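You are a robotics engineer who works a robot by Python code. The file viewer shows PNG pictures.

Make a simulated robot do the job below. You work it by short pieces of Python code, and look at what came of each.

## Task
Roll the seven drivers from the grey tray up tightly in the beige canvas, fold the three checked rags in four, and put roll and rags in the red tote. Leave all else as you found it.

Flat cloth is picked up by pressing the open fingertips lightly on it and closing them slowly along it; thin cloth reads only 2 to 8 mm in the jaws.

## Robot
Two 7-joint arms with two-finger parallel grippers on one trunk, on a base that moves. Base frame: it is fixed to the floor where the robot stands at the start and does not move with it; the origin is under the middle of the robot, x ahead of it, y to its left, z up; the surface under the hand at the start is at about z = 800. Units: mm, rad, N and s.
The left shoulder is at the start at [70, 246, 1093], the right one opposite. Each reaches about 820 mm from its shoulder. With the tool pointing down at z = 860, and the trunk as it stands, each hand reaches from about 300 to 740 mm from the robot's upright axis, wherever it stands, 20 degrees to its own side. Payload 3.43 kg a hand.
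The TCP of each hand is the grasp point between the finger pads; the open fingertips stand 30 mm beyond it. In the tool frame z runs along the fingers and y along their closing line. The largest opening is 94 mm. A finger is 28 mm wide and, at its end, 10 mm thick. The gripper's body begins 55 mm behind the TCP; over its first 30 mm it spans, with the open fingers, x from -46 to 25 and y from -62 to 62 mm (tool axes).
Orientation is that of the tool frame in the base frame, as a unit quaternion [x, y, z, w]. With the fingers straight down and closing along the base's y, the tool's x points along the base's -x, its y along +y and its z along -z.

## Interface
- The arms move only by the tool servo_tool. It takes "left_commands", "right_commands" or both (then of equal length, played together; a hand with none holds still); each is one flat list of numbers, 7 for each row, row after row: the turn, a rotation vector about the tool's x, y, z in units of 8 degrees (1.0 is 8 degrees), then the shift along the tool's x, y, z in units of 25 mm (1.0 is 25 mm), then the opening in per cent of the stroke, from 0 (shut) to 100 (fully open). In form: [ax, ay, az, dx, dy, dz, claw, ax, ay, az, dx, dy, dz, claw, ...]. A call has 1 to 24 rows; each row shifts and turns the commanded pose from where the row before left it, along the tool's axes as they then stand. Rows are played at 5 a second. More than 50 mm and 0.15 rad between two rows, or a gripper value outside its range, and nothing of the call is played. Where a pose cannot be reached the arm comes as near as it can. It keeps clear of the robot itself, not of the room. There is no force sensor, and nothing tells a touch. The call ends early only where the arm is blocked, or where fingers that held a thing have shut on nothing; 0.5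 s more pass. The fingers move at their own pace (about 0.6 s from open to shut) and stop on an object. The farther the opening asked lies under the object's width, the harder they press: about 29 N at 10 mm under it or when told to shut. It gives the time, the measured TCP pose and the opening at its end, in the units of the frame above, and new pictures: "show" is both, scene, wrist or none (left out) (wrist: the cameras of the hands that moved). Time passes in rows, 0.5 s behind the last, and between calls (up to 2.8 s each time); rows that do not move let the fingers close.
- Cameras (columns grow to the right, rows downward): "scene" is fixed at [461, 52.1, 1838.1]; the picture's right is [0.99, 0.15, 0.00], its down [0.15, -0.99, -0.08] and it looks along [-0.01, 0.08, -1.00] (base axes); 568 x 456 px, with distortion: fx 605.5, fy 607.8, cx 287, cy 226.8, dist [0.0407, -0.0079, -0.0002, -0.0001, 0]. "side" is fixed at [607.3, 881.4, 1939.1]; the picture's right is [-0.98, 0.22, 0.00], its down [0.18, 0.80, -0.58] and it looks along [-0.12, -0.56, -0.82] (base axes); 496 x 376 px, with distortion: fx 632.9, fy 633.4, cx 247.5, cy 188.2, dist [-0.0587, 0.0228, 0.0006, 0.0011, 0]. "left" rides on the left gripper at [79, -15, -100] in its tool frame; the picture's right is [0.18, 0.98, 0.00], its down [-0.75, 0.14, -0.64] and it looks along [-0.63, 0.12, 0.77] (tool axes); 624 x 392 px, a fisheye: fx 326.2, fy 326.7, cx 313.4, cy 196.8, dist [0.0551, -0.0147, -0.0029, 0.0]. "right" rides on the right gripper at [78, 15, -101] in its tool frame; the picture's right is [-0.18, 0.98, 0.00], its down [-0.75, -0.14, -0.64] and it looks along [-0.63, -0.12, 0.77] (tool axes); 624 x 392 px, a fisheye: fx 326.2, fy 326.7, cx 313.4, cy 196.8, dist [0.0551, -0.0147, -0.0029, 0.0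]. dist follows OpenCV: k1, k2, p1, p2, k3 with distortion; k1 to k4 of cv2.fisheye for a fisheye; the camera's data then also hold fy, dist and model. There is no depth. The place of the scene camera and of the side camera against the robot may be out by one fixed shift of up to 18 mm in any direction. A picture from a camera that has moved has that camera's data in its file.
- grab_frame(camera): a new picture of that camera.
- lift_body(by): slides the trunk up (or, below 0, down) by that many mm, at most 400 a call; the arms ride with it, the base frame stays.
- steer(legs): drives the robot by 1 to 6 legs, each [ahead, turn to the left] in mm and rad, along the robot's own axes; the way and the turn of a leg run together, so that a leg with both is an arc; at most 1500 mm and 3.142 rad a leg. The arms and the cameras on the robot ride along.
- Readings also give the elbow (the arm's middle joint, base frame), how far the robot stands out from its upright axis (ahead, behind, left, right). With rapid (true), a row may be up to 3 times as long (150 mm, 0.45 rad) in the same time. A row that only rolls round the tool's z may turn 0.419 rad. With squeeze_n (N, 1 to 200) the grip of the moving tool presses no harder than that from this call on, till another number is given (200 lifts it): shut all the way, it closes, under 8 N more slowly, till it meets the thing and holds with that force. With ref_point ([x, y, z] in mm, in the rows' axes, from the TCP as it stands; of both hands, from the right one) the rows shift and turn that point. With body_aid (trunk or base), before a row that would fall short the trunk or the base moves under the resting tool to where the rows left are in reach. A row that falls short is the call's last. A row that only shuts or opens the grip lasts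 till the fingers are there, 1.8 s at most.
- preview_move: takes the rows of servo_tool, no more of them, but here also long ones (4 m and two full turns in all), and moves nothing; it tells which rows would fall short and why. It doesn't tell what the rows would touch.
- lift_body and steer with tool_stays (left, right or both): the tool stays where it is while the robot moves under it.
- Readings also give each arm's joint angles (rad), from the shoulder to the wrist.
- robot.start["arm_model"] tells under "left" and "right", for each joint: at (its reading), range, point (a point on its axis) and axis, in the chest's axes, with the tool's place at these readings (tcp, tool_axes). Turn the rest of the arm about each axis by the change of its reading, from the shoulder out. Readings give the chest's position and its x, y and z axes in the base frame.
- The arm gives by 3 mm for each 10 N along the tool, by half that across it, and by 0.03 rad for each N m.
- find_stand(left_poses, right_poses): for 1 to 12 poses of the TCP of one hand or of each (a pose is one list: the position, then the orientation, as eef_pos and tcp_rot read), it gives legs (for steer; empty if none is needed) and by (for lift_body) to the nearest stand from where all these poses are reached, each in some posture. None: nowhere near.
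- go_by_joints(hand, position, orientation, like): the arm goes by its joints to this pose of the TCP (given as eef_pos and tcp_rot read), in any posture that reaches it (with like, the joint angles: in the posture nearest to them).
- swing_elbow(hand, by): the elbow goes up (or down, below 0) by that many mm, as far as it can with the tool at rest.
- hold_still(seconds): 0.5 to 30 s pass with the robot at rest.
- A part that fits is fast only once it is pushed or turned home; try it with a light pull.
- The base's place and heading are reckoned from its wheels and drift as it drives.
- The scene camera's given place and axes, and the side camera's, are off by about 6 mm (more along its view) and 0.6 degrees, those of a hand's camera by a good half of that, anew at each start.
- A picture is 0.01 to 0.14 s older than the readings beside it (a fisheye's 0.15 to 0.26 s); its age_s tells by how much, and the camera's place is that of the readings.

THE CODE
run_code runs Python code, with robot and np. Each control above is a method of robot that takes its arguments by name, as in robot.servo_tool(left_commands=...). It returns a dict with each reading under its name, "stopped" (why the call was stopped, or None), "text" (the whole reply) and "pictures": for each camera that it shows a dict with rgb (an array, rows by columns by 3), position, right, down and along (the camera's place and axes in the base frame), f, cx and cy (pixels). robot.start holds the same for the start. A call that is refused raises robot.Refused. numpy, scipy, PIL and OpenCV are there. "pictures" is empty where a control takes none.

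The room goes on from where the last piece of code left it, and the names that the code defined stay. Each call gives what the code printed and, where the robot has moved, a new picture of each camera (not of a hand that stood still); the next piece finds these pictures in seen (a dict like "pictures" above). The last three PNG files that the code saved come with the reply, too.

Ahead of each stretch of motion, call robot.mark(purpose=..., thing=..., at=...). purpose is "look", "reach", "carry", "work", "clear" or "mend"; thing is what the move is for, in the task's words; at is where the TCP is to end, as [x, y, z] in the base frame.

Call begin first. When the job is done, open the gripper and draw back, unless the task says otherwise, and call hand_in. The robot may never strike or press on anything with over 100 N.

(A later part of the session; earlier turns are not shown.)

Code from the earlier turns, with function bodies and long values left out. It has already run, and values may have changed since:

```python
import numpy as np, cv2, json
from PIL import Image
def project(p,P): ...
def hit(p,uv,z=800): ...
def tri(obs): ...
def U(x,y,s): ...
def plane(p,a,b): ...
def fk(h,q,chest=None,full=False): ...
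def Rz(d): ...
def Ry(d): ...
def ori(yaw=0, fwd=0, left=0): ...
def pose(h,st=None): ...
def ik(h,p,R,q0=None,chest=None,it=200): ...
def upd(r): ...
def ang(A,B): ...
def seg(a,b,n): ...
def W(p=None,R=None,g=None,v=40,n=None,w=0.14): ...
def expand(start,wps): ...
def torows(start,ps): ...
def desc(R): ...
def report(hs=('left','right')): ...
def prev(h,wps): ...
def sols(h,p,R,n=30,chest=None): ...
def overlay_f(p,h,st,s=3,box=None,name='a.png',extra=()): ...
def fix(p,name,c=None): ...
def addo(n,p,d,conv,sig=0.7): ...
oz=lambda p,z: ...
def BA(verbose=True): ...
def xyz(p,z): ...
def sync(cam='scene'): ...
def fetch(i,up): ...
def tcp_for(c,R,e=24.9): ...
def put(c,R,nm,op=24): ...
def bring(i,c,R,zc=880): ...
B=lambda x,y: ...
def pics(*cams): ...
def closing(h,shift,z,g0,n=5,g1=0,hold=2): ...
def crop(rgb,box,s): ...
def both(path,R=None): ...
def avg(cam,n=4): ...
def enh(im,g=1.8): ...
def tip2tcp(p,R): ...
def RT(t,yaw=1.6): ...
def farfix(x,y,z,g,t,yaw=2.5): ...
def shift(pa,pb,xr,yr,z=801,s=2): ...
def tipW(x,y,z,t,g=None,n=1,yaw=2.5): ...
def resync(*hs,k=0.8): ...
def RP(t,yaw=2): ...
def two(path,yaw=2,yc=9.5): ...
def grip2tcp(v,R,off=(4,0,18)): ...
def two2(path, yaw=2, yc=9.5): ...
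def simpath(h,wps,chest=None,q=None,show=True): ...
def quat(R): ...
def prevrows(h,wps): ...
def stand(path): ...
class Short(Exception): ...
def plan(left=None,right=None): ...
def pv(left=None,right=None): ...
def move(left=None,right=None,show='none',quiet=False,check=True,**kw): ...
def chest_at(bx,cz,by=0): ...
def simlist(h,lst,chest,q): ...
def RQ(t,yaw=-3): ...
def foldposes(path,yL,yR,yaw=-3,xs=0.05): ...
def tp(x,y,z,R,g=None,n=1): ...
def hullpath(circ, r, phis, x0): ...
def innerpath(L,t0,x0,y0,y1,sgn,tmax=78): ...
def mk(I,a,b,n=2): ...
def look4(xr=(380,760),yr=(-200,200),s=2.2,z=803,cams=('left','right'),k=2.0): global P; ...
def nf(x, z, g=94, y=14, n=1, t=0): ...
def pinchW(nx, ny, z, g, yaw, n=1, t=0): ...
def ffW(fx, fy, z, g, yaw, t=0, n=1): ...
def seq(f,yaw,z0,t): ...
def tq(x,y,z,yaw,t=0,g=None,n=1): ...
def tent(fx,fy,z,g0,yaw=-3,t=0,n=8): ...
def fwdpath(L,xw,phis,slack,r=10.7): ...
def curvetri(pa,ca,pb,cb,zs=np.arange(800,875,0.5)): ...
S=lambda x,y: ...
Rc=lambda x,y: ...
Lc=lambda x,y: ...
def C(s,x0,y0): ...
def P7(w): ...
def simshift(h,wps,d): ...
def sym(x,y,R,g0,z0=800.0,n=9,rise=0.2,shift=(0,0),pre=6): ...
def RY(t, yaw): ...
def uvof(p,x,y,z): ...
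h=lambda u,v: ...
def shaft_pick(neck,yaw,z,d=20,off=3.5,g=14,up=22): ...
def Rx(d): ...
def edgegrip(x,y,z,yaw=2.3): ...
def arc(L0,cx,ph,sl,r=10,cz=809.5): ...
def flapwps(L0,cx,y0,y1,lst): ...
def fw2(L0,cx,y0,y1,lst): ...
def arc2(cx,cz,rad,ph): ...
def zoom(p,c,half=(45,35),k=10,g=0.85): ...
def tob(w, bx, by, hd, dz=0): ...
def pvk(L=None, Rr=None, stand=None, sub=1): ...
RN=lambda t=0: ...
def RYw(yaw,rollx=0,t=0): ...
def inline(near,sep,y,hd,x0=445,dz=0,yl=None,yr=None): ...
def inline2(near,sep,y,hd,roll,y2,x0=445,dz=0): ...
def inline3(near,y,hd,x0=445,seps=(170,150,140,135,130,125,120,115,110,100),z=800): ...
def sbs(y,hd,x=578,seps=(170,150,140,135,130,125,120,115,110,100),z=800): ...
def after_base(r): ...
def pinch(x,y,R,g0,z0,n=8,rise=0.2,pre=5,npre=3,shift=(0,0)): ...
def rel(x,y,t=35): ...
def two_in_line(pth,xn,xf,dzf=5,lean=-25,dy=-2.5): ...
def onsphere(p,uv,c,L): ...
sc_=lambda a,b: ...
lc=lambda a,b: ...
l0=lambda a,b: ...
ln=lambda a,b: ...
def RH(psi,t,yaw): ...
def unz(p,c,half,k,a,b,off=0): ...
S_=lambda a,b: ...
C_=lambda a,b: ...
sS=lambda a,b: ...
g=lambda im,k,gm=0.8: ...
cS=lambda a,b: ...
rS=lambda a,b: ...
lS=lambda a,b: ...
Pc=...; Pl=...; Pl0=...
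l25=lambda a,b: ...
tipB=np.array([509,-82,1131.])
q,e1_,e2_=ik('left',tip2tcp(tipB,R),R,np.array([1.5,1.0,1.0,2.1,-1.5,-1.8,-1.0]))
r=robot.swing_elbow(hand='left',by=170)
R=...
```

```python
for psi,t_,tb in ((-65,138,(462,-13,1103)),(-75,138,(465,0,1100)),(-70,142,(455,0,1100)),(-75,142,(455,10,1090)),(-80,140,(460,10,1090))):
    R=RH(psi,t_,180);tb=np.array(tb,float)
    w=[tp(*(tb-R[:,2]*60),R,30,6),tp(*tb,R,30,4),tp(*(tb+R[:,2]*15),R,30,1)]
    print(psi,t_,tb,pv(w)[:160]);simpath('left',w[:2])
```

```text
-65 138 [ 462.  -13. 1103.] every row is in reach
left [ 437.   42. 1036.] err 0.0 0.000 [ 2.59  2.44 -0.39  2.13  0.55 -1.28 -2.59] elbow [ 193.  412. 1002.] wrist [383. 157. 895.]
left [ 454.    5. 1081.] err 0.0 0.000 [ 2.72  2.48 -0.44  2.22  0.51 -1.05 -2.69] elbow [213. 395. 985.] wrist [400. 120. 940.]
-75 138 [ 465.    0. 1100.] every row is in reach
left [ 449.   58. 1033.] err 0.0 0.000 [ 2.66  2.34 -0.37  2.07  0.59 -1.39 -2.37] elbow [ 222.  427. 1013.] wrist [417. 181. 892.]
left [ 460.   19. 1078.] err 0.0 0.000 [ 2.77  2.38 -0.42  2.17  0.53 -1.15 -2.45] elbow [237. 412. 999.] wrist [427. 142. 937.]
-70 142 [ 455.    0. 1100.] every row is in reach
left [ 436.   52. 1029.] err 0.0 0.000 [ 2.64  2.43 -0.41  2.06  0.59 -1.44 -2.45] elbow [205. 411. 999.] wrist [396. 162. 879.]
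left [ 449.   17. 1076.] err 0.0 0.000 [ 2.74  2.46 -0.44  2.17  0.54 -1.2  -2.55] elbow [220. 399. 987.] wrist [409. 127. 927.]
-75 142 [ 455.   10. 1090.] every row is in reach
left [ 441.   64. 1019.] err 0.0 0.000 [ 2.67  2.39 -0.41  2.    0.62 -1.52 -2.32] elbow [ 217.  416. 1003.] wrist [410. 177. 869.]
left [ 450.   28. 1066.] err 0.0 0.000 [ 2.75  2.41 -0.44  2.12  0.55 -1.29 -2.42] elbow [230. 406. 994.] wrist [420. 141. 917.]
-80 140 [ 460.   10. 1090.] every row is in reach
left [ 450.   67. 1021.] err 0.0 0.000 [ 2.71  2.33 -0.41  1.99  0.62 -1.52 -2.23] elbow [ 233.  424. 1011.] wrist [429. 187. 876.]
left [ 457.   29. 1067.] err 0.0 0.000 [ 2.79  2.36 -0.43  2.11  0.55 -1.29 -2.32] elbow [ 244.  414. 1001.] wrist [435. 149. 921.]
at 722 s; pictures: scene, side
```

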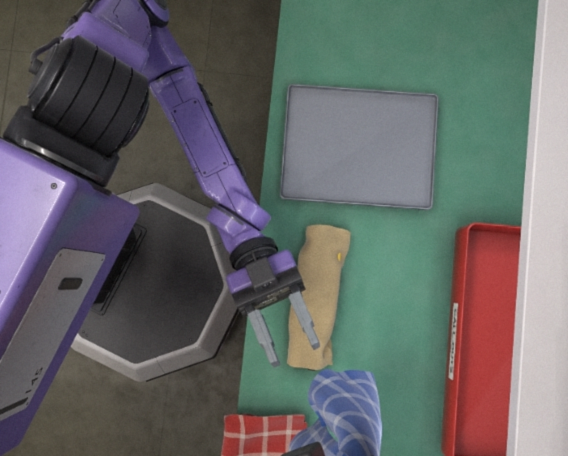

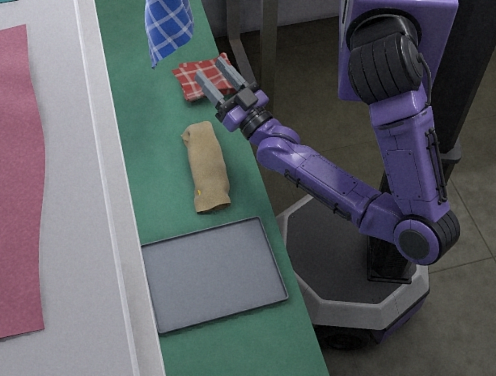

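```python
Rlb=RH(-72,140,180);dB=np.array([-51,78,-6.]);tipB=np.array([509,-82,1131.])+dB
pre=tipB-Rlb[:,2]*55
L=[tp(462,12,1062,RH(-65,126,180),40,4),tp(*pre,Rlb,34,4),W(n=8)]
p0=np.array([535,-100,1300.]);Rrr=RY(15,-60)
Rr=[tp(*(p0+dB*(0.5-0.5*np.cos(np.pi*s))),Rrr,0,1) for s in np.linspace(0,1,17)[1:]]
simpath('left',L[:2]+[tp(*tipB,Rlb,30)])
robot.mark(purpose="reach",thing="blue checked rag",at=[float(v) for v in tip2tcp(tipB,Rlb)])
move(left=L,right=Rr);resync('left',k=1)
Pl=avg('left',2);Ps=avg('side',1);Pc=avg('scene',1)
im=np.clip((Pl['rgb']/255.)**0.6*255,0,255).astype(np.uint8);im=cv2.resize(im,None,fx=2.5,fy=2.5,interpolation=cv2.INTER_CUBIC)
for X in [(520,-104,1113),(509,-85,1114),(510,-51,1110),(521,-105,1047)]:
    uv=project(Pl,(np.array(X)+dB)[None])[0]*2.5+0.75;cv2.circle(im,(int(uv[0]),int(uv[1])),7,(255,255,0),2)
Image.fromarray(im).save('l.png')
```

```text
left [ 452.   34. 1044.] err 0.0 0.000 [ 2.52  2.35 -0.29  2.26  0.5  -0.98 -2.67] elbow [ 197.  434. 1025.] wrist [387. 173. 933.]
left [ 441.   48. 1060.] err 0.0 0.000 [ 2.63  2.38 -0.36  2.17  0.57 -1.31 -2.45] elbow [ 210.  422. 1009.] wrist [403. 164. 914.]
left [ 452.   14. 1102.] err 0.0 0.000 [ 2.74  2.42 -0.4   2.25  0.52 -1.09 -2.54] elbow [227. 407. 994.] wrist [414. 130. 956.]
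rows 16 t 725.8
left pos [ 440.2   47.6 1059.8] err [-0.9 -0.4 -0.1] angerr 0.004 gap 34.1 q [2.613, 2.396, -0.346, 2.168, 0.543, -1.3, -2.443] elbow [206.0, 420.0, 1008.0]
right pos [ 476.2  -22.5 1323.4] err [-0.  -0.5  0.4] angerr 0.003 gap 1.9 q [2.033, -0.01, 2.002, 1.428, 0.74, 2.524, 1.265] elbow [331.0, -304.0, 1352.0]
at 726 s; pictures: scene, right, left, side, l.png
```

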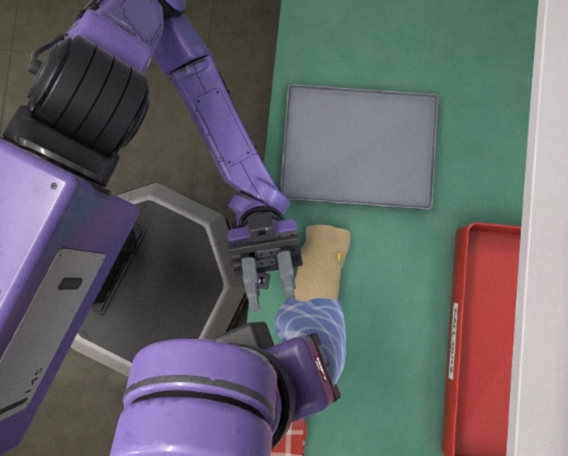

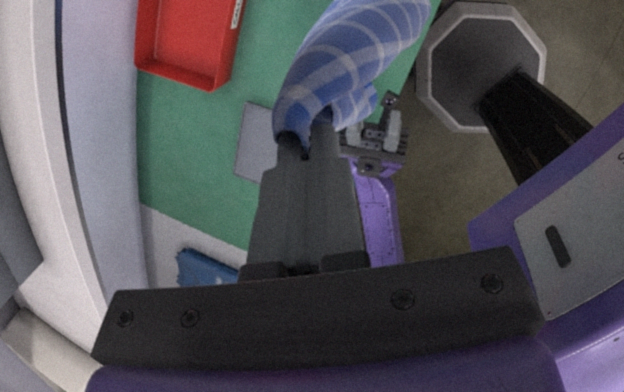

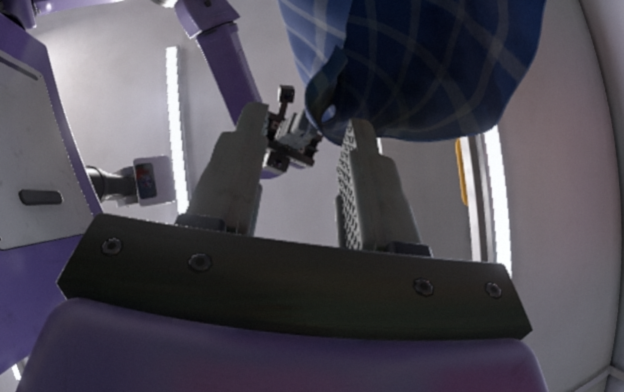

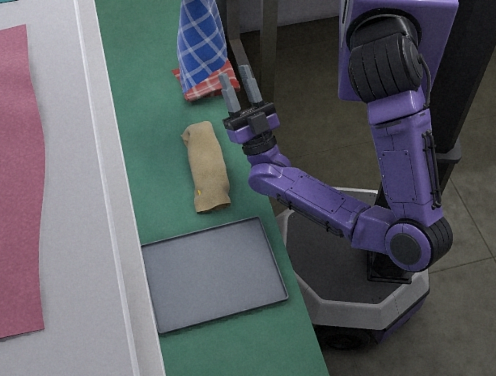

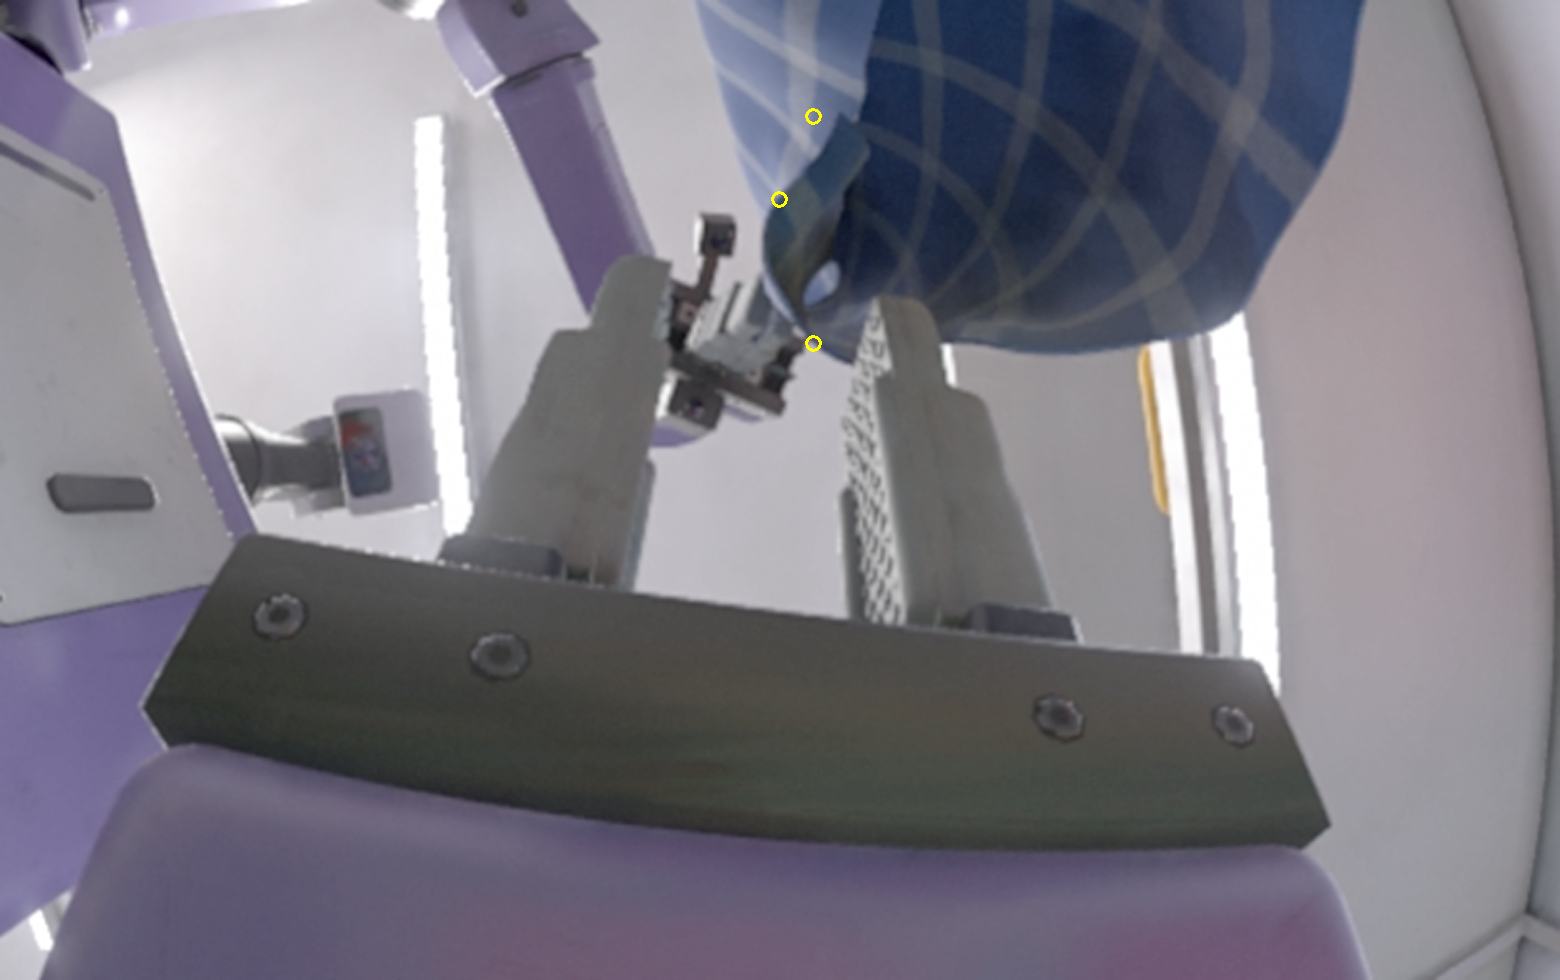

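```python
tipB=np.array([461.5,-9,1126.])
robot.mark(purpose="reach",thing="blue checked rag",at=[float(v) for v in tip2tcp(tipB,Rlb)])
move(left=[tp(*(tipB-Rlb[:,2]*25+np.array([0,0,-4])),Rlb,30,3),tp(*tipB,Rlb,30,3)])
Pl=avg('left',1);a=cv2.resize(np.clip((Pl['rgb'][40:260,200:440]/255.)**0.6*255,0,255).astype(np.uint8),None,fx=4,fy=4,interpolation=cv2.INTER_CUBIC)
Image.fromarray(a).save('l.png')
```

```text
rows 6 t 727.6
left pos [ 455.9    8.9 1103.4] err [ 0.4 -0.4  0.4] angerr 0.002 gap 31.0 q [2.754, 2.459, -0.398, 2.241, 0.468, -1.058, -2.513] elbow [224.0, 398.0, 987.0]
at 728 s; pictures: scene, left, side, l.png
```

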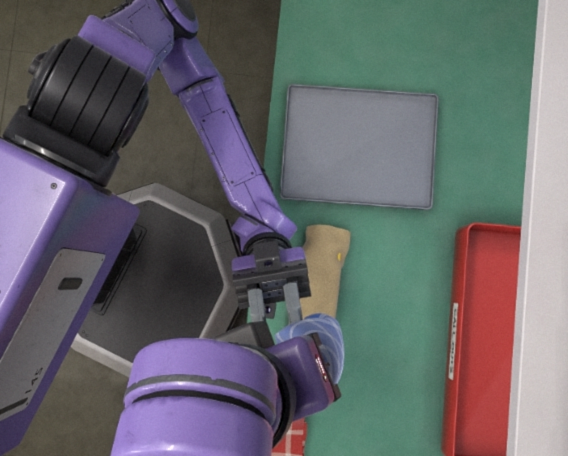

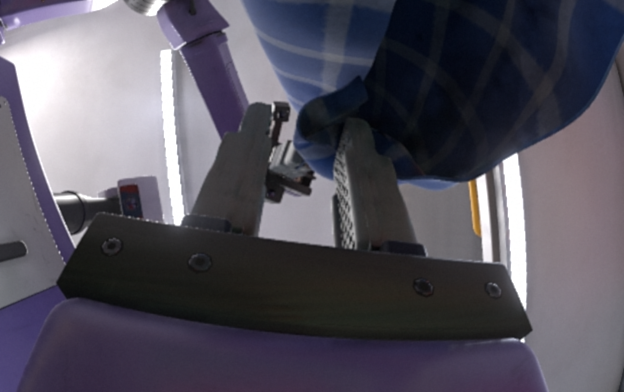

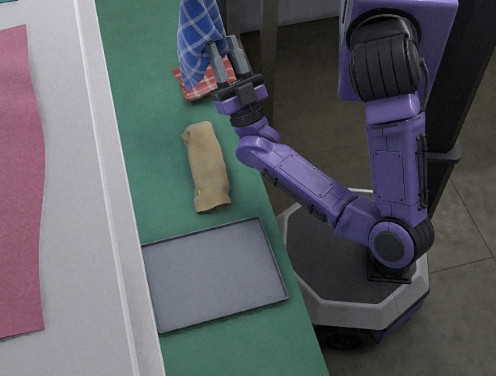

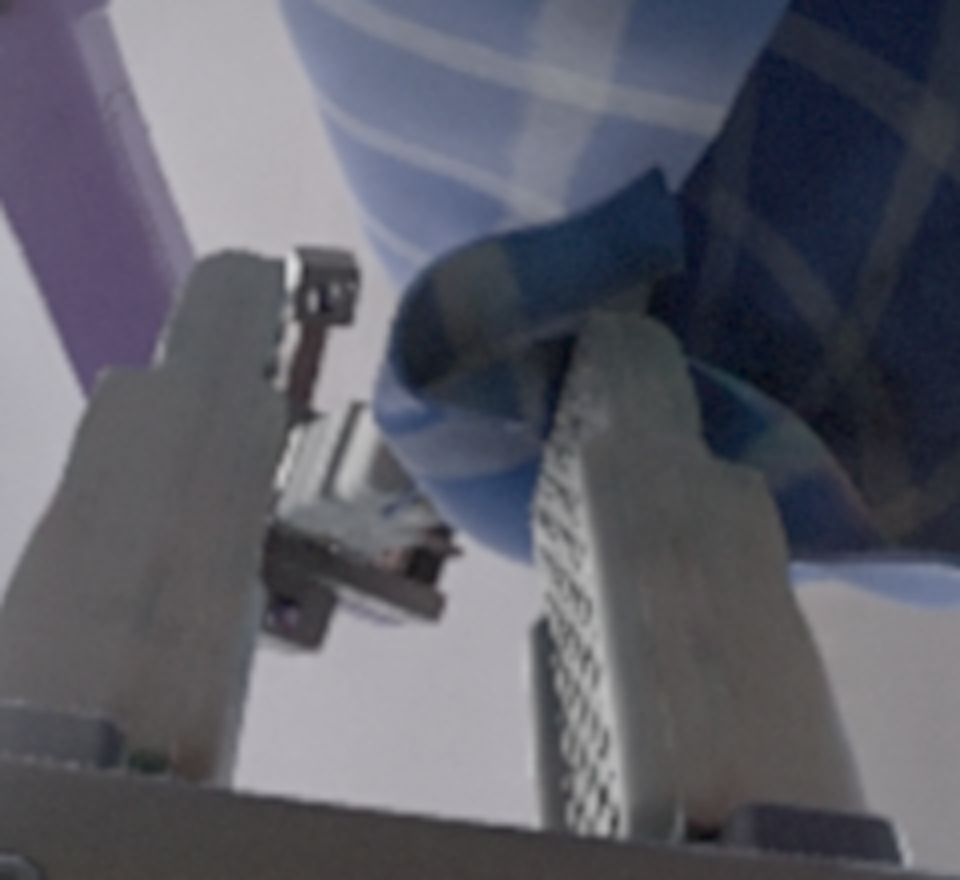

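```python
Rlc=RH(-68,148,180)
w=[tp(455,12,1098,RH(-71,142,180),30,3),tp(459,-2,1080,Rlc,28,3)]
print(pv(w+[tp(463,-12,1124,Rlc,28,4)]));simpath('left',w+[tp(463,-12,1124,Rlc,28,4)])
robot.mark(purpose="mend",thing="blue checked rag",at=[float(v) for v in w[-1]['p']])
move(left=w);resync('left',k=1)
_=avg('side',5)
Pl=avg('left',2);Pc=avg('scene',1);Ps=avg('side',1)
im=np.clip((Pl['rgb']/255.)**0.6*255,0,255).astype(np.uint8);im=cv2.resize(im,None,fx=2.5,fy=2.5,interpolation=cv2.INTER_CUBIC)
for X in [(524,-104,1113),(510,-85,1114),(510,-51,1110)]:
    uv=project(Pl,(np.array(X)+dB)[None])[0]*2.5+0.75;cv2.circle(im,(int(uv[0]),int(uv[1])),7,(255,255,0),2)
Image.fromarray(im).save('l.png')
```

```text
every row is in reach
left [ 449.   29. 1074.] err 0.0 0.000 [ 2.69  2.46 -0.39  2.17  0.51 -1.24 -2.47] elbow [211. 402. 991.] wrist [411. 140. 925.]
left [ 453.   13. 1055.] err 0.0 0.000 [ 2.82  2.55 -0.52  2.02  0.58 -1.38 -2.52] elbow [224. 372. 968.] wrist [415. 106. 893.]
left [ 457.    3. 1099.] err 0.0 0.000 [ 2.84  2.55 -0.49  2.14  0.55 -1.21 -2.58] elbow [229. 371. 967.] wrist [419.  96. 937.]
rows 6 t 730.3
left pos [ 453.8   12.8 1055.2] err [0.8 0.1 0.6] angerr 0.005 gap 28.2 q [2.834, 2.534, -0.534, 2.023, 0.606, -1.379, -2.543] elbow [229.0, 375.0, 969.0]
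at 732 s; pictures: scene, left, side, l.png
```

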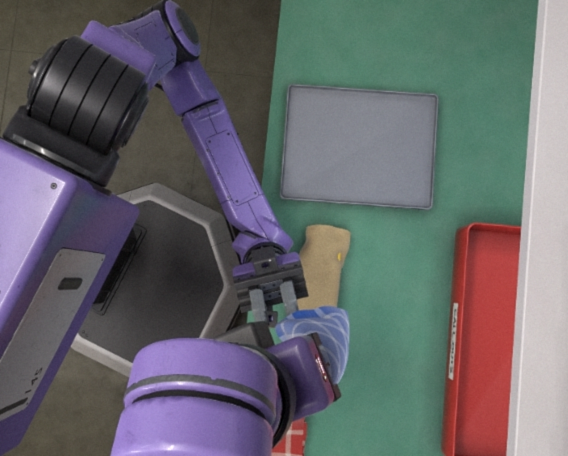

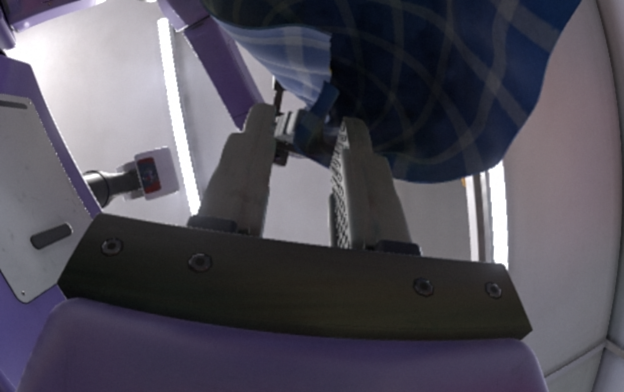

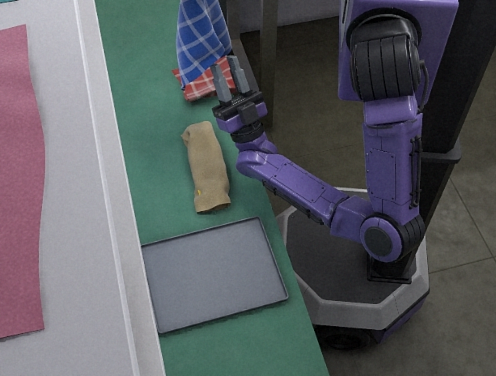

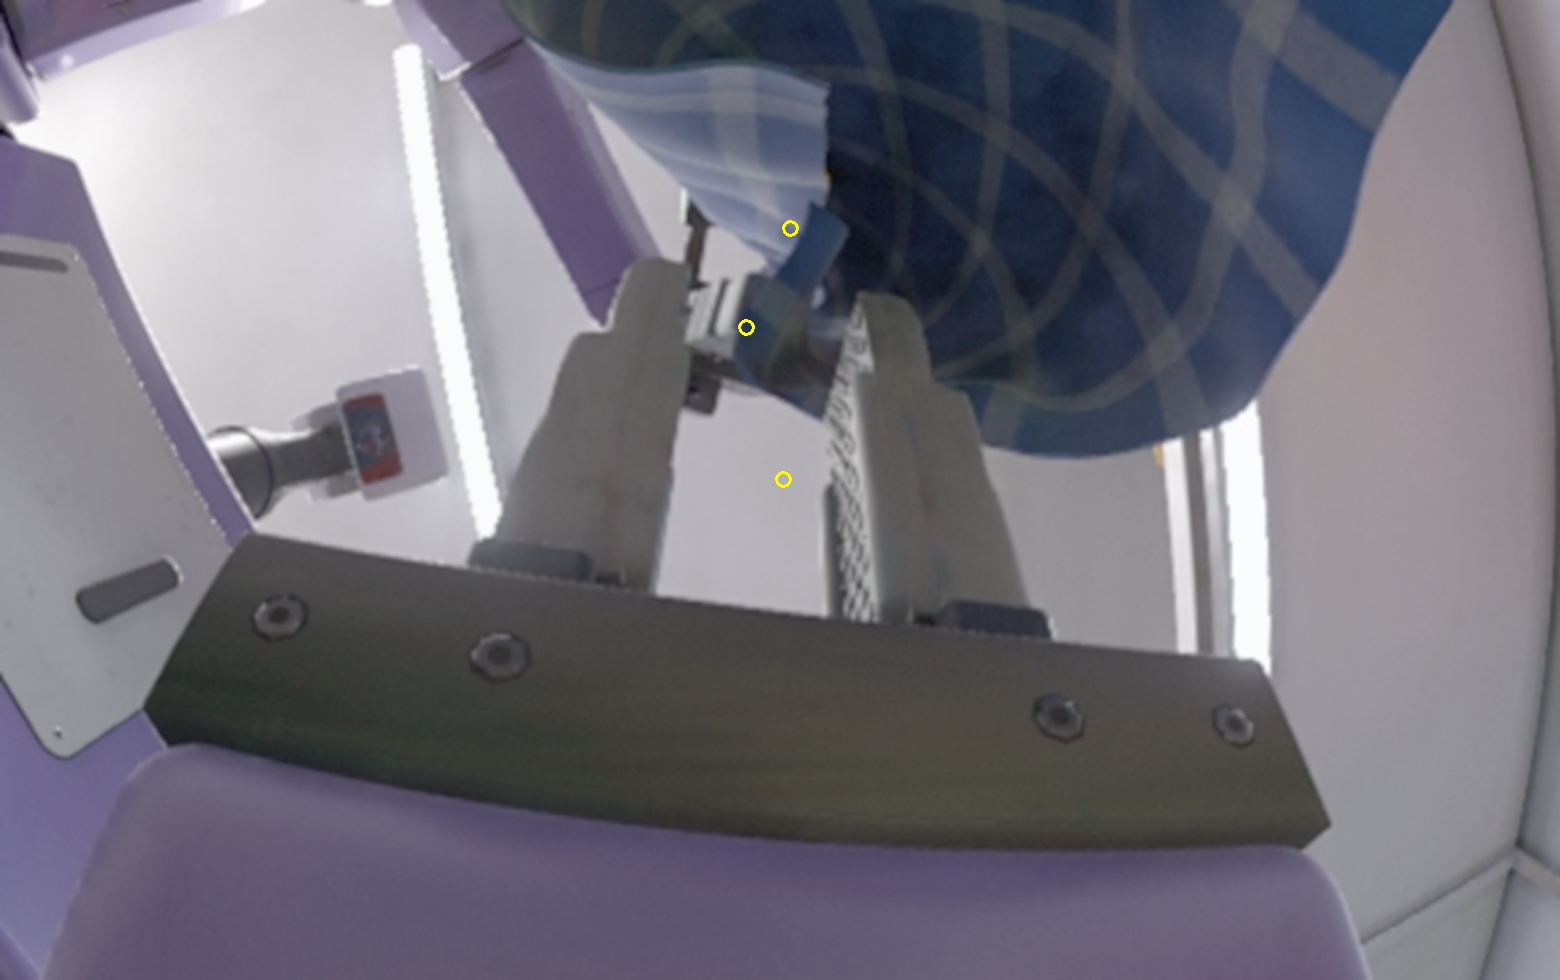

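```python
Pl=avg('left',4);Pc=avg('scene',4);Ps=avg('side',4)
for uv in [(812,205),(768,283),(738,358),(780,392),(826,418),(848,228),(826,185),(828,88)]:
    print(uv,[np.round(hit(Pl,l25(*uv),z),0)[:2].tolist() for z in (1102,1108,1114)])
Image.fromarray(np.hstack([g(Pl['rgb'][60:190,260:370],7,0.5),g(Pc['rgb'][270:361,245:355],10,1.0)])).save('c.png')
```

```text
(812, 205) [[478.0, -29.0], [479.0, -30.0], [480.0, -31.0]]
(768, 283) [[465.0, -15.0], [466.0, -15.0], [466.0, -16.0]]
(738, 358) [[455.0, -1.0], [456.0, -1.0], [456.0, -1.0]]
(780, 392) [[462.0, 8.0], [463.0, 8.0], [463.0, 9.0]]
(826, 418) [[471.0, 16.0], [472.0, 16.0], [472.0, 17.0]]
(848, 228) [[484.0, -23.0], [486.0, -24.0], [487.0, -25.0]]
(826, 185) [[482.0, -33.0], [483.0, -34.0], [484.0, -35.0]]
(828, 88) [[487.0, -54.0], [489.0, -56.0], [490.0, -58.0]]
at 732 s; pictures: c.png
```

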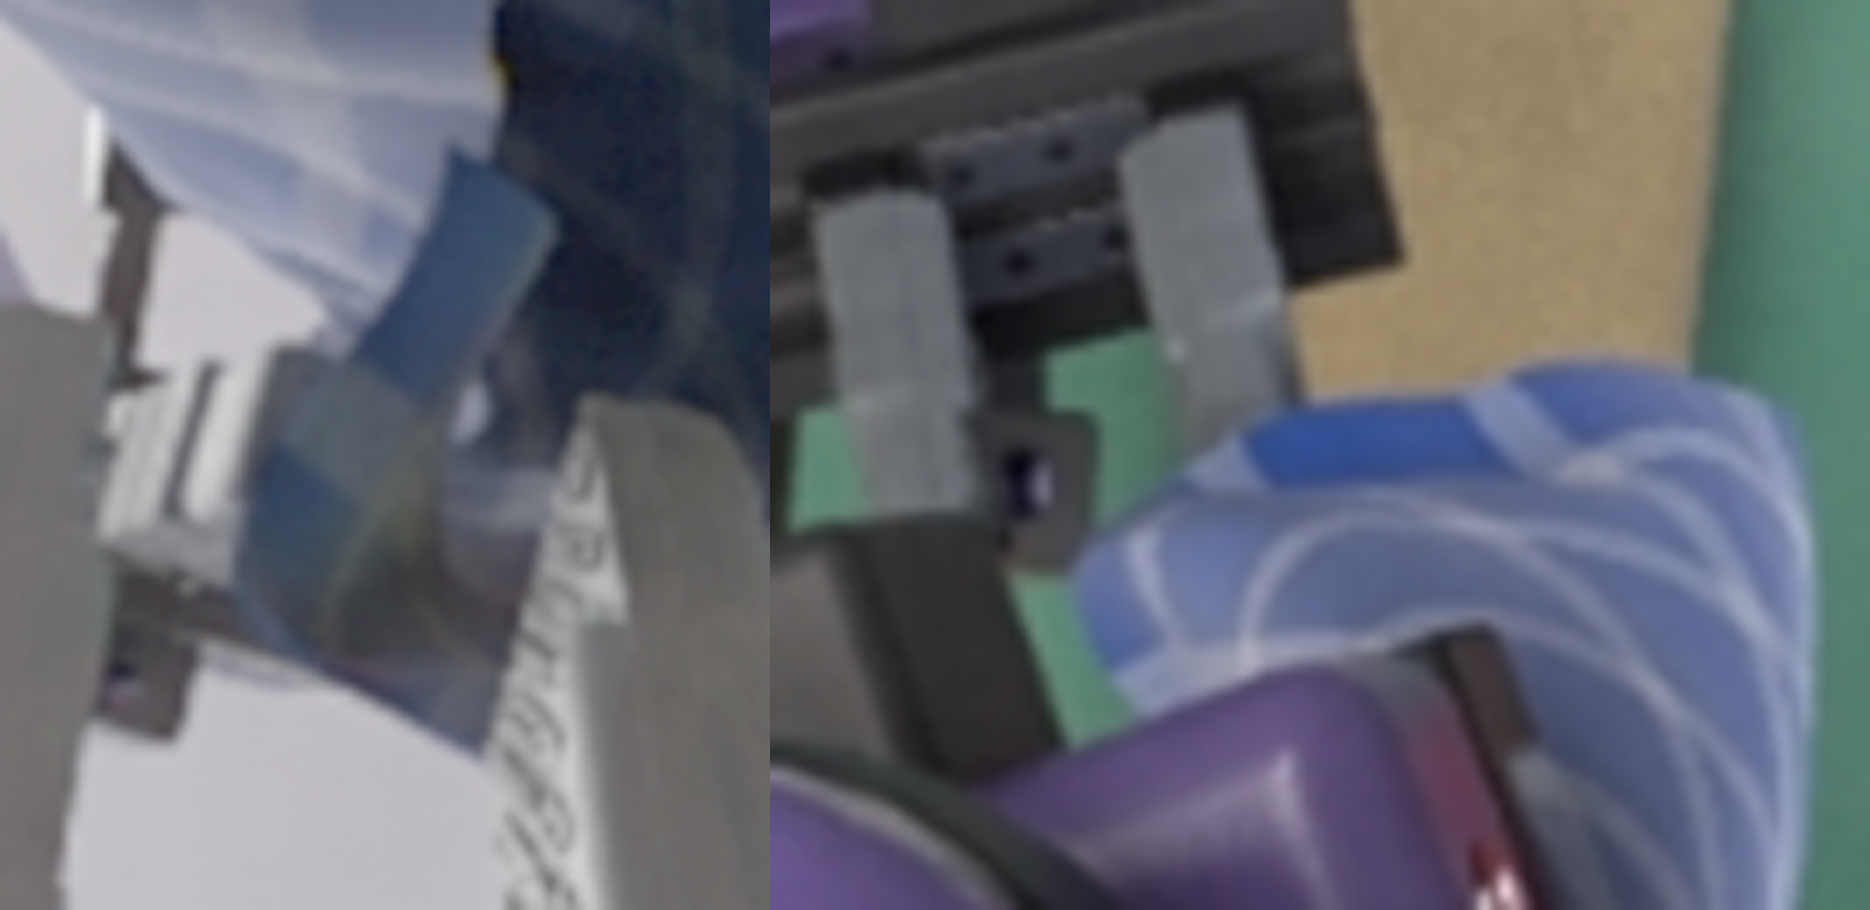

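```python
Rlc=RH(-66,146,180)
w=[tp(467,-13,1094,Rlc,26,3),tp(467.5,-13.5,1122,Rlc,26,4)]
t=pv(w);print(t)
if 'every row' in t:
    robot.mark(purpose="reach",thing="blue checked rag",at=[float(v) for v in w[-1]['p']])
    move(left=w)
    Pl=avg('left',1);Image.fromarray(g(Pl['rgb'][40:260,200:440],4,0.5)).save('l.png')
```

```text
every row is in reach
rows 7 t 733.4
left pos [ 460.2    1.9 1097. ] err [-0.5  0.1 -0.1] angerr 0.003 gap 25.1 q [2.831, 2.531, -0.497, 2.157, 0.565, -1.166, -2.651] elbow [230.0, 376.0, 970.0]
at 734 s; pictures: scene, left, side, l.png
```

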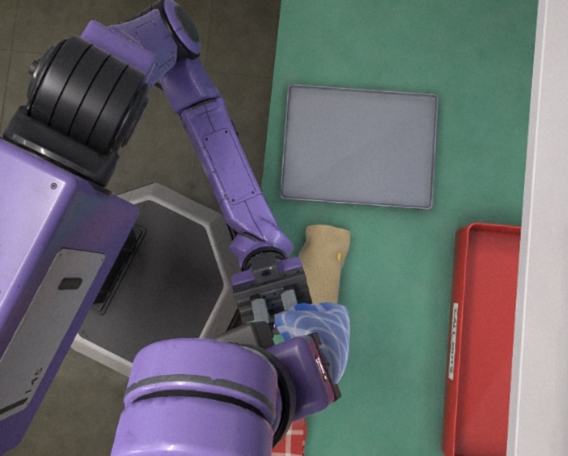

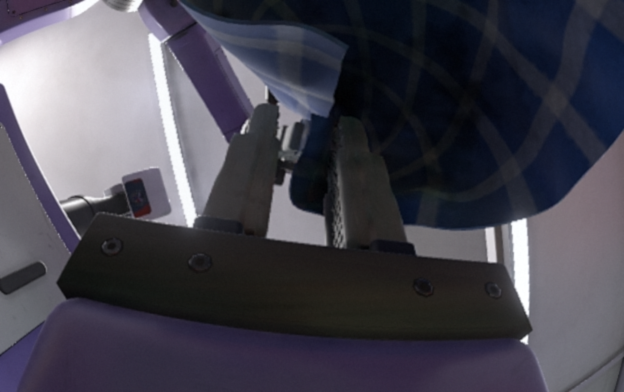

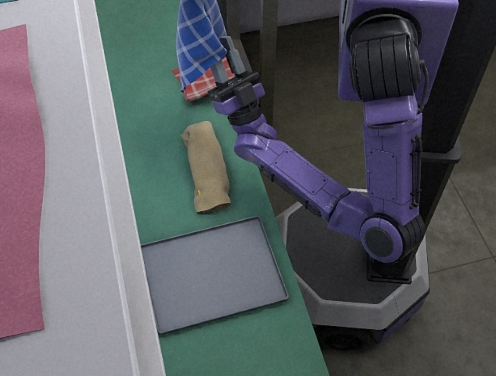

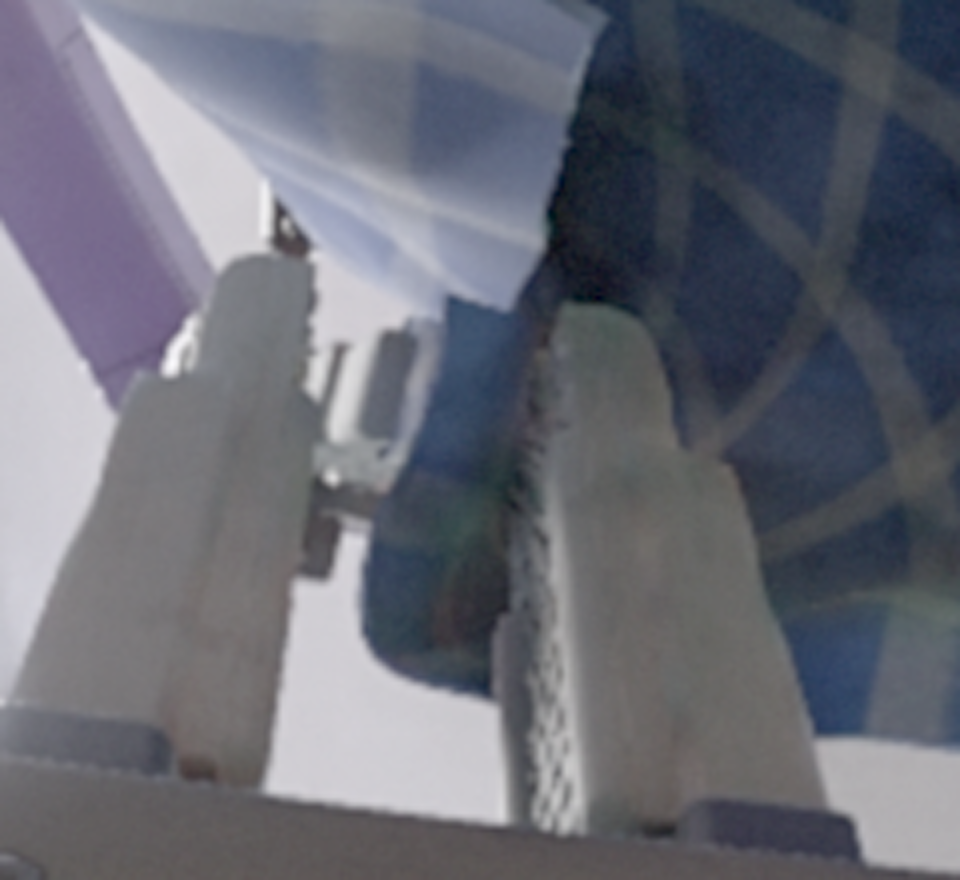

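```python
move(left=[tp(467.5,-14,1124,Rlc,12,1),tp(467.5,-14.5,1125,Rlc,0,1),W(n=2)])
tipof=lambda hh:pose(hh)[0]+30*pose(hh)[1][:,2]
print(tipof('left'),tipof('right'),np.linalg.norm(tipof('left')-tipof('right')))
L=[tp(480,15,1125,RH(-78,120,215),0,6),tp(505,10,1135,RH(-90,92,270),0,8),tp(520,-20,1150,RH(-100,68,320),0,8),tp(525,-46,1160,RH(-107.5,52,360),0,6)]
Rr=[tp(484,-45,1275,Rz(-10)@Rx(10)@RY(12,-60),0,6),tp(482,-100,1250,Rz(-17.5)@Rx(22)@RY(8,-65),0,8),tp(478,-160,1210,Rz(-17.5)@Rx(38)@RY(3,-80),0,8),tp(474,-206,1160,RH(72.5,52,180),0,6)]
for a,b in zip(L,Rr): print(np.round(np.linalg.norm(a['p']+30*a['R'][:,2]-b['p']-30*b['R'][:,2])),np.round(b['R'][:,2],2),np.round(b['R'][:,0],2))
simpath('left',L);simpath('right',Rr);print(pv(L,Rr))
```

```text
rows 4 t 734.6
left pos [4.6080e+02 9.0000e-01 1.1001e+03] err [ 0.1  0.1 -0. ] angerr 0.005 gap 1.9 q [2.834, 2.532, -0.496, 2.164, 0.564, -1.154, -2.655] elbow [230.0, 375.0, 970.0]
[ 467.68991372  -14.30890697 1125.02424999] [ 484.05251591  -21.99532295 1294.21899803] 170.15780471340878
162.0 [ 0.23  0.13 -0.96] [ 0.33 -0.94 -0.05]
161.0 [ 0.24  0.31 -0.92] [ 0.14 -0.95 -0.28]
158.0 [ 0.23  0.57 -0.79] [-0.07 -0.8  -0.6 ]
168.0 [ 0.24  0.75 -0.62] [-0.18 -0.59 -0.79]
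left [ 475.   40. 1110.] err 0.0 0.000 [ 2.54  1.95 -0.08  2.39  0.73 -0.9  -1.93] elbow [ 275.  480. 1104.] wrist [ 440.  201. 1015.]
left [ 505.   40. 1134.] err 0.0 0.000 [ 1.82  1.71  1.02  2.39  0.27 -0.69 -0.2 ] elbow [ 308.  493. 1193.] wrist [ 505.  230. 1127.]
left [ 525.    7. 1161.] err 0.0 0.000 [ 1.84  1.45  1.36  2.24 -0.32 -0.88  1.59] elbow [ 377.  465. 1223.] wrist [ 555.  181. 1232.]
left [ 532.  -23. 1178.] err 0.0 0.000 [ 2.05  1.18  1.3   2.08 -0.38 -1.12  2.58] elbow [ 429.  419. 1268.] wrist [ 577.  119. 1295.]
right [ 477.  -49. 1304.] err 0.0 0.000 [1.84 0.09 2.12 1.58 0.69 2.5  1.51] elbow [ 343. -341. 1304.] wrist [ 432.  -74. 1487.]
right [ 475. -109. 1278.] err 0.0 0.000 [1.55 0.28 2.32 1.82 0.66 2.45 1.73] elbow [ 333. -399. 1227.] wrist [ 428. -169. 1452.]
right [ 471. -177. 1234.] err 0.1 0.000 [1.17 0.52 2.57 2.01 0.89 2.19 1.99] elbow [ 278. -455. 1134.] wrist [ 426. -285. 1383.]
right [ 467. -229. 1178.] err 0.1 0.000 [0.93 0.9  2.57 2.08 1.43 1.64 2.11] elbow [ 176. -514. 1117.] wrist [ 422. -371. 1295.]
every row is in reach
at 735 s; pictures: scene, left, side
```

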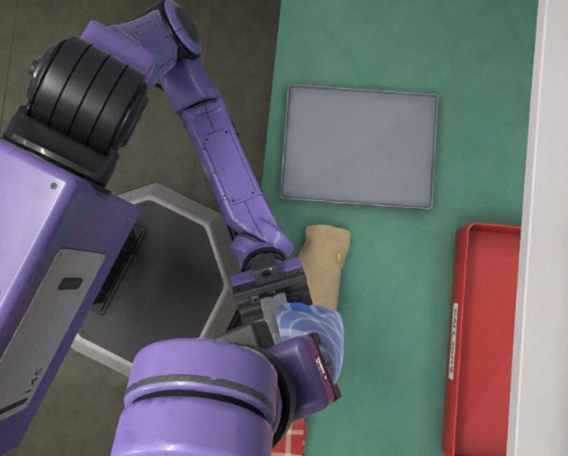

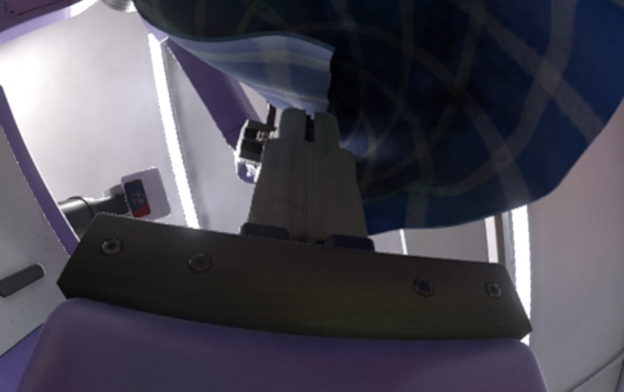

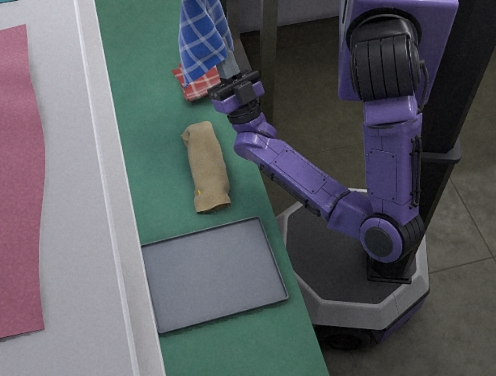

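```python
ch=chest_at(89,1210,0)
ql=np.array([2.05,1.18,1.3,2.08,-0.38,-1.12,2.58]);qr=np.array([0.93,0.9,2.57,2.08,1.43,1.64,2.11])
for psi,t_ in ((90,50),(70,50),(90,42)):
    pth=[(500,1160),(570,1090),(430,950),(500,900),(560,820)]
    Ls=[(tip2tcp([x,86,z],RH(-psi,t_,0)),RH(-psi,t_,0)) for x,z in pth]
    Rs=[(tip2tcp([x,-86,z],RH(psi,t_,180)),RH(psi,t_,180)) for x,z in pth]
    print(psi,t_)
    for r_ in simlist('left',Ls,ch,ql): print(' L',r_)
    for r_ in simlist('right',Rs,ch,qr): print(' R',r_)
```

```text
90 50
 L (np.float64(0.0), np.float64(0.0), [2.09, 1.19, 1.29, 2.14, -0.41, -1.14, 2.65], [279.0, 505.0, 1269.0], [500.0, 255.0, 1301.0])
 L (np.float64(0.0), np.float64(0.0), [1.89, 1.04, 1.25, 1.9, -0.43, -1.06, 2.4], [324.0, 481.0, 1256.0], [570.0, 255.0, 1231.0])
 L (np.float64(0.1), np.float64(0.0), [1.71, 1.31, 1.0, 2.36, -0.96, -0.64, 2.32], [259.0, 519.0, 1208.0], [430.0, 255.0, 1091.0])
 L (np.float64(0.0), np.float64(0.0), [1.54, 1.09, 1.09, 2.03, -0.73, -0.62, 2.05], [315.0, 491.0, 1192.0], [500.0, 255.0, 1041.0])
 L (np.float64(0.0), np.float64(0.0), [1.28, 0.87, 1.22, 1.63, -0.54, -0.68, 1.78], [355.0, 450.0, 1142.0], [560.0, 255.0, 961.0])
 R (np.float64(0.1), np.float64(0.0), [0.94, 0.96, 2.57, 2.14, 1.46, 1.64, 2.15], [318.0, -475.0, 1125.0], [500.0, -254.0, 1301.0])
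 R (np.float64(0.0), np.float64(0.0), [0.82, 0.79, 2.55, 1.91, 1.25, 1.7, 1.92], [334.0, -440.0, 1081.0], [570.0, -254.0, 1231.0])
 R (np.float64(0.1), np.float64(0.0), [0.21, 1.18, 2.57, 2.36, 1.36, 1.1, 2.01], [209.0, -508.0, 1092.0], [430.0, -254.0, 1091.0])
 R (np.float64(0.0), np.float64(0.0), [0.26, 0.88, 2.56, 2.03, 1.2, 1.31, 1.79], [234.0, -459.0, 1026.0], [500.0, -254.0, 1041.0])
 R (np.float64(0.0), np.float64(0.0), [0.33, 0.63, 2.53, 1.63, 1.11, 1.39, 1.52], [260.0, -404.0, 987.0], [560.0, -254.0, 962.0])
70 50
 L (np.float64(0.0), np.float64(0.001), [2.59, 1.22, 0.83, 2.35, -0.71, -0.81, 3.0], [238.0, 511.0, 1301.0], [442.0, 244.0, 1301.0])
 L (np.float64(0.0), np.float64(0.0), [2.08, 1.13, 1.09, 2.14, -0.85, -0.72, 2.85], [294.0, 497.0, 1269.0], [512.0, 244.0, 1231.0])
 L (np.float64(13.0), np.float64(0.04), [0.07, 1.34, 2.57, 2.51, -1.7, -0.74, 3.0], [190.0, 524.0, 1131.0], [379.0, 251.0, 1085.0])
 L (np.float64(0.0), np.float64(0.0), [0.12, 1.0, 2.56, 2.23, -1.62, -0.95, 2.88], [205.0, 481.0, 1045.0], [442.0, 244.0, 1041.0])
 L (np.float64(0.0), np.float64(0.0), [0.16, 0.72, 2.55, 1.85, -1.59, -1.02, 2.59], [220.0, 425.0, 989.0], [502.0, 244.0, 961.0])
 R (np.float64(0.0), np.float64(0.0), [0.94, 1.11, 2.57, 2.35, 1.35, 1.39, 2.65], [289.0, -499.0, 1145.0], [442.0, -244.0, 1301.0])
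 R (np.float64(0.0), np.float64(0.0), [0.75, 0.92, 2.55, 2.14, 1.15, 1.41, 2.44], [305.0, -467.0, 1090.0], [512.0, -244.0, 1231.0])
 R (np.float64(14.9), np.float64(0.029), [0.08, 1.34, 2.56, 2.51, 1.03, 0.75, 2.69], [191.0, -524.0, 1129.0], [379.0, -250.0, 1086.0])
 R (np.float64(0.0), np.float64(0.0), [0.13, 1.01, 2.55, 2.23, 1.01, 0.95, 2.37], [205.0, -482.0, 1046.0], [442.0, -244.0, 1041.0])
 R (np.float64(0.0), np.float64(0.0), [0.18, 0.74, 2.53, 1.85, 1.02, 1.0, 2.06], [223.0, -429.0, 992.0], [502.0, -244.0, 961.0])
90 42
 L (np.float64(0.0), np.float64(0.0), [2.16, 1.11, 1.28, 2.12, -0.44, -1.24, 2.79], [291.0, 493.0, 1288.0], [500.0, 233.0, 1324.0])
 L (np.float64(0.0), np.float64(0.0), [1.96, 0.98, 1.24, 1.9, -0.51, -1.14, 2.56], [333.0, 471.0, 1272.0], [570.0, 233.0, 1254.0])
 L (np.float64(0.2), np.float64(0.001), [1.81, 1.24, 0.97, 2.39, -1.13, -0.73, 2.62], [277.0, 512.0, 1222.0], [430.0, 233.0, 1114.0])
 L (np.float64(0.0), np.float64(0.0), [1.64, 1.04, 1.04, 2.07, -0.96, -0.66, 2.36], [328.0, 483.0, 1208.0], [500.0, 233.0, 1064.0])
 L (np.float64(0.0), np.float64(0.0), [1.39, 0.84, 1.15, 1.68, -0.78, -0.67, 2.07], [366.0, 444.0, 1159.0], [560.0, 233.0, 984.0])
 R (np.float64(0.0), np.float64(0.0), [1.01, 0.85, 2.56, 2.12, 1.25, 1.88, 2.14], [344.0, -454.0, 1124.0], [500.0, -233.0, 1324.0])
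 R (np.float64(0.0), np.float64(0.0), [0.88, 0.71, 2.55, 1.9, 1.04, 1.9, 1.91], [352.0, -423.0, 1083.0], [570.0, -233.0, 1254.0])
 R (np.float64(0.1), np.float64(0.0), [0.27, 1.08, 2.57, 2.39, 1.11, 1.34, 2.11], [223.0, -495.0, 1072.0], [430.0, -233.0, 1114.0])
 R (np.float64(0.0), np.float64(0.0), [0.31, 0.82, 2.55, 2.07, 0.97, 1.49, 1.87], [246.0, -448.0, 1018.0], [500.0, -233.0, 1064.0])
 R (np.float64(0.0), np.float64(0.0), [0.35, 0.6, 2.53, 1.69, 0.89, 1.49, 1.62], [267.0, -396.0, 985.0], [560.0, -233.0, 984.0])
at 735 s; pictures: none, as the robot has not moved
```

```python
L=[tp(478,15,1125,RH(-78,120,215),0,6),tp(497,12,1135,RH(-90,92,270),0,8),tp(506,-16,1150,RH(-100,68,320),0,8),tp(507,-40,1160,RH(-107.5,54,360),0,6)]
Rr=[tp(482,-45,1275,Rz(-10)@Rx(10)@RY(12,-60),0,6),tp(474,-98,1250,Rz(-17.5)@Rx(22)@RY(8,-65),0,8),tp(464,-156,1210,Rz(-17.5)@Rx(38)@RY(3,-80),0,8),tp(456.5,-200,1160,RH(72.5,54,180),0,6)]
robot.mark(purpose="work",thing="blue checked rag",at=[float(v) for v in L[-1]['p']])
move(left=L,right=Rr)
_=avg('side',6)
Pl=avg('left',1);Pr=avg('right',1);Ps=avg('side',1);Pc=avg('scene',1)
Image.fromarray(np.hstack([zoom(Ps,(480,-120,1000),(70,60),k=7,g=0.7),g(Pc['rgb'][336:456,220:360],7,1)])).save('b.png')
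```

```text
rows 30 t 743.2
left pos [ 514.4  -17.4 1177.8] err [ 0.1 -0.5  0.2] angerr 0.006 gap 1.9 q [1.906, 1.251, 1.452, 2.161, -0.424, -1.117, 2.611] elbow [420.0, 432.0, 1247.0]
right pos [ 448.8 -223.5 1177.9] err [-0.4 -0.4  0.3] angerr 0.001 gap 1.9 q [1.03, 1.073, 2.414, 2.154, 1.658, 1.424, 2.147] elbow [144.0, -533.0, 1150.0]
Traceback (most recent call last):
  File "code311", line 7, in <module>
    Image.fromarray(np.hstack([zoom(Ps,(480,-120,1000),(70,60),k=7,g=0.7),g(Pc['rgb'][336:456,220:360],7,1)])).save('b.png')
                    ~~~~~~~~~^^^^^^^^^^^^^^^^^^^^^^^^^^^^^^^^^^^^^^^^^^^^^^^^^^^^^^^^^^^^^^^^^^^^^^^^^^^^^^^^
ValueError: all the input array dimensions except for the concatenation axis must match exactly, but along dimension 0, the array at index 0 has size 791 and the array at index 1 has size 840
at 744 s; pictures: scene, right, left, side
```

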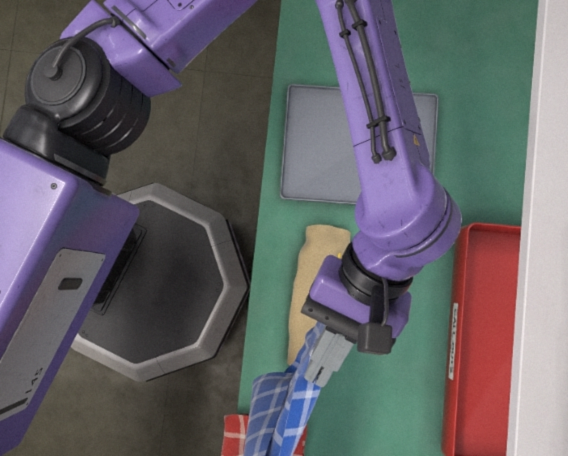

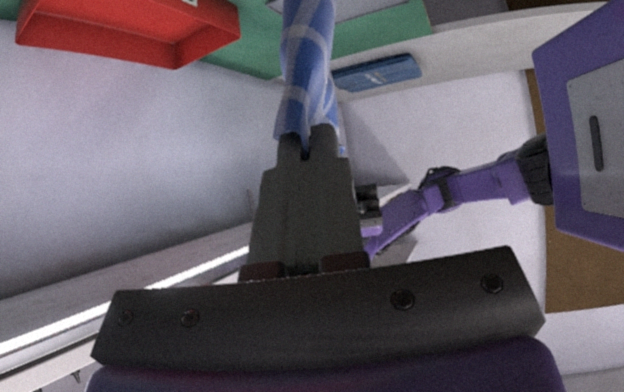

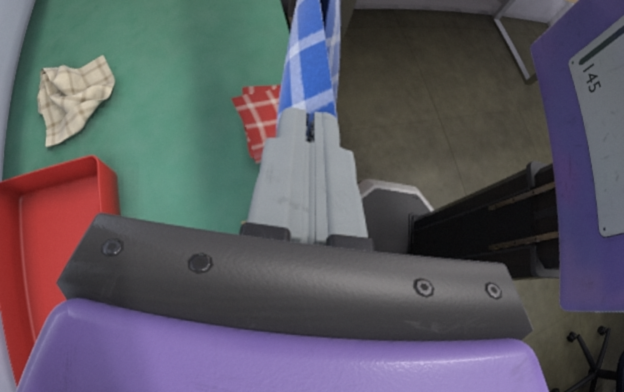

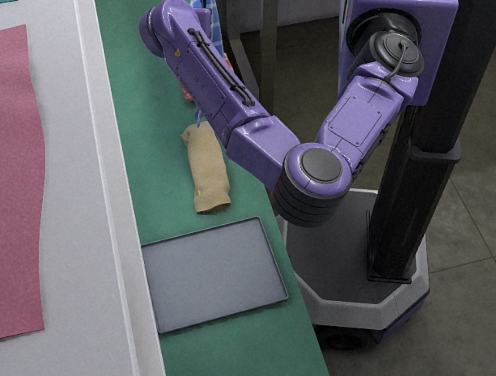

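```python
Pl=avg('left',2);Pr=avg('right',2);Ps=avg('side',2);Pc=avg('scene',2)
Image.fromarray(np.hstack([g(Pc['rgb'][306:456,220:370],6,1),g(Pl['rgb'][0:150,255:365],6,0.9),g(Pr['rgb'][0:150,255:365],6,0.7)])).save('b.png')
Image.fromarray(g(Ps['rgb'][0:140,150:260],7,0.7)).save('c.png')
```

```text
at 744 s; pictures: c.png
```

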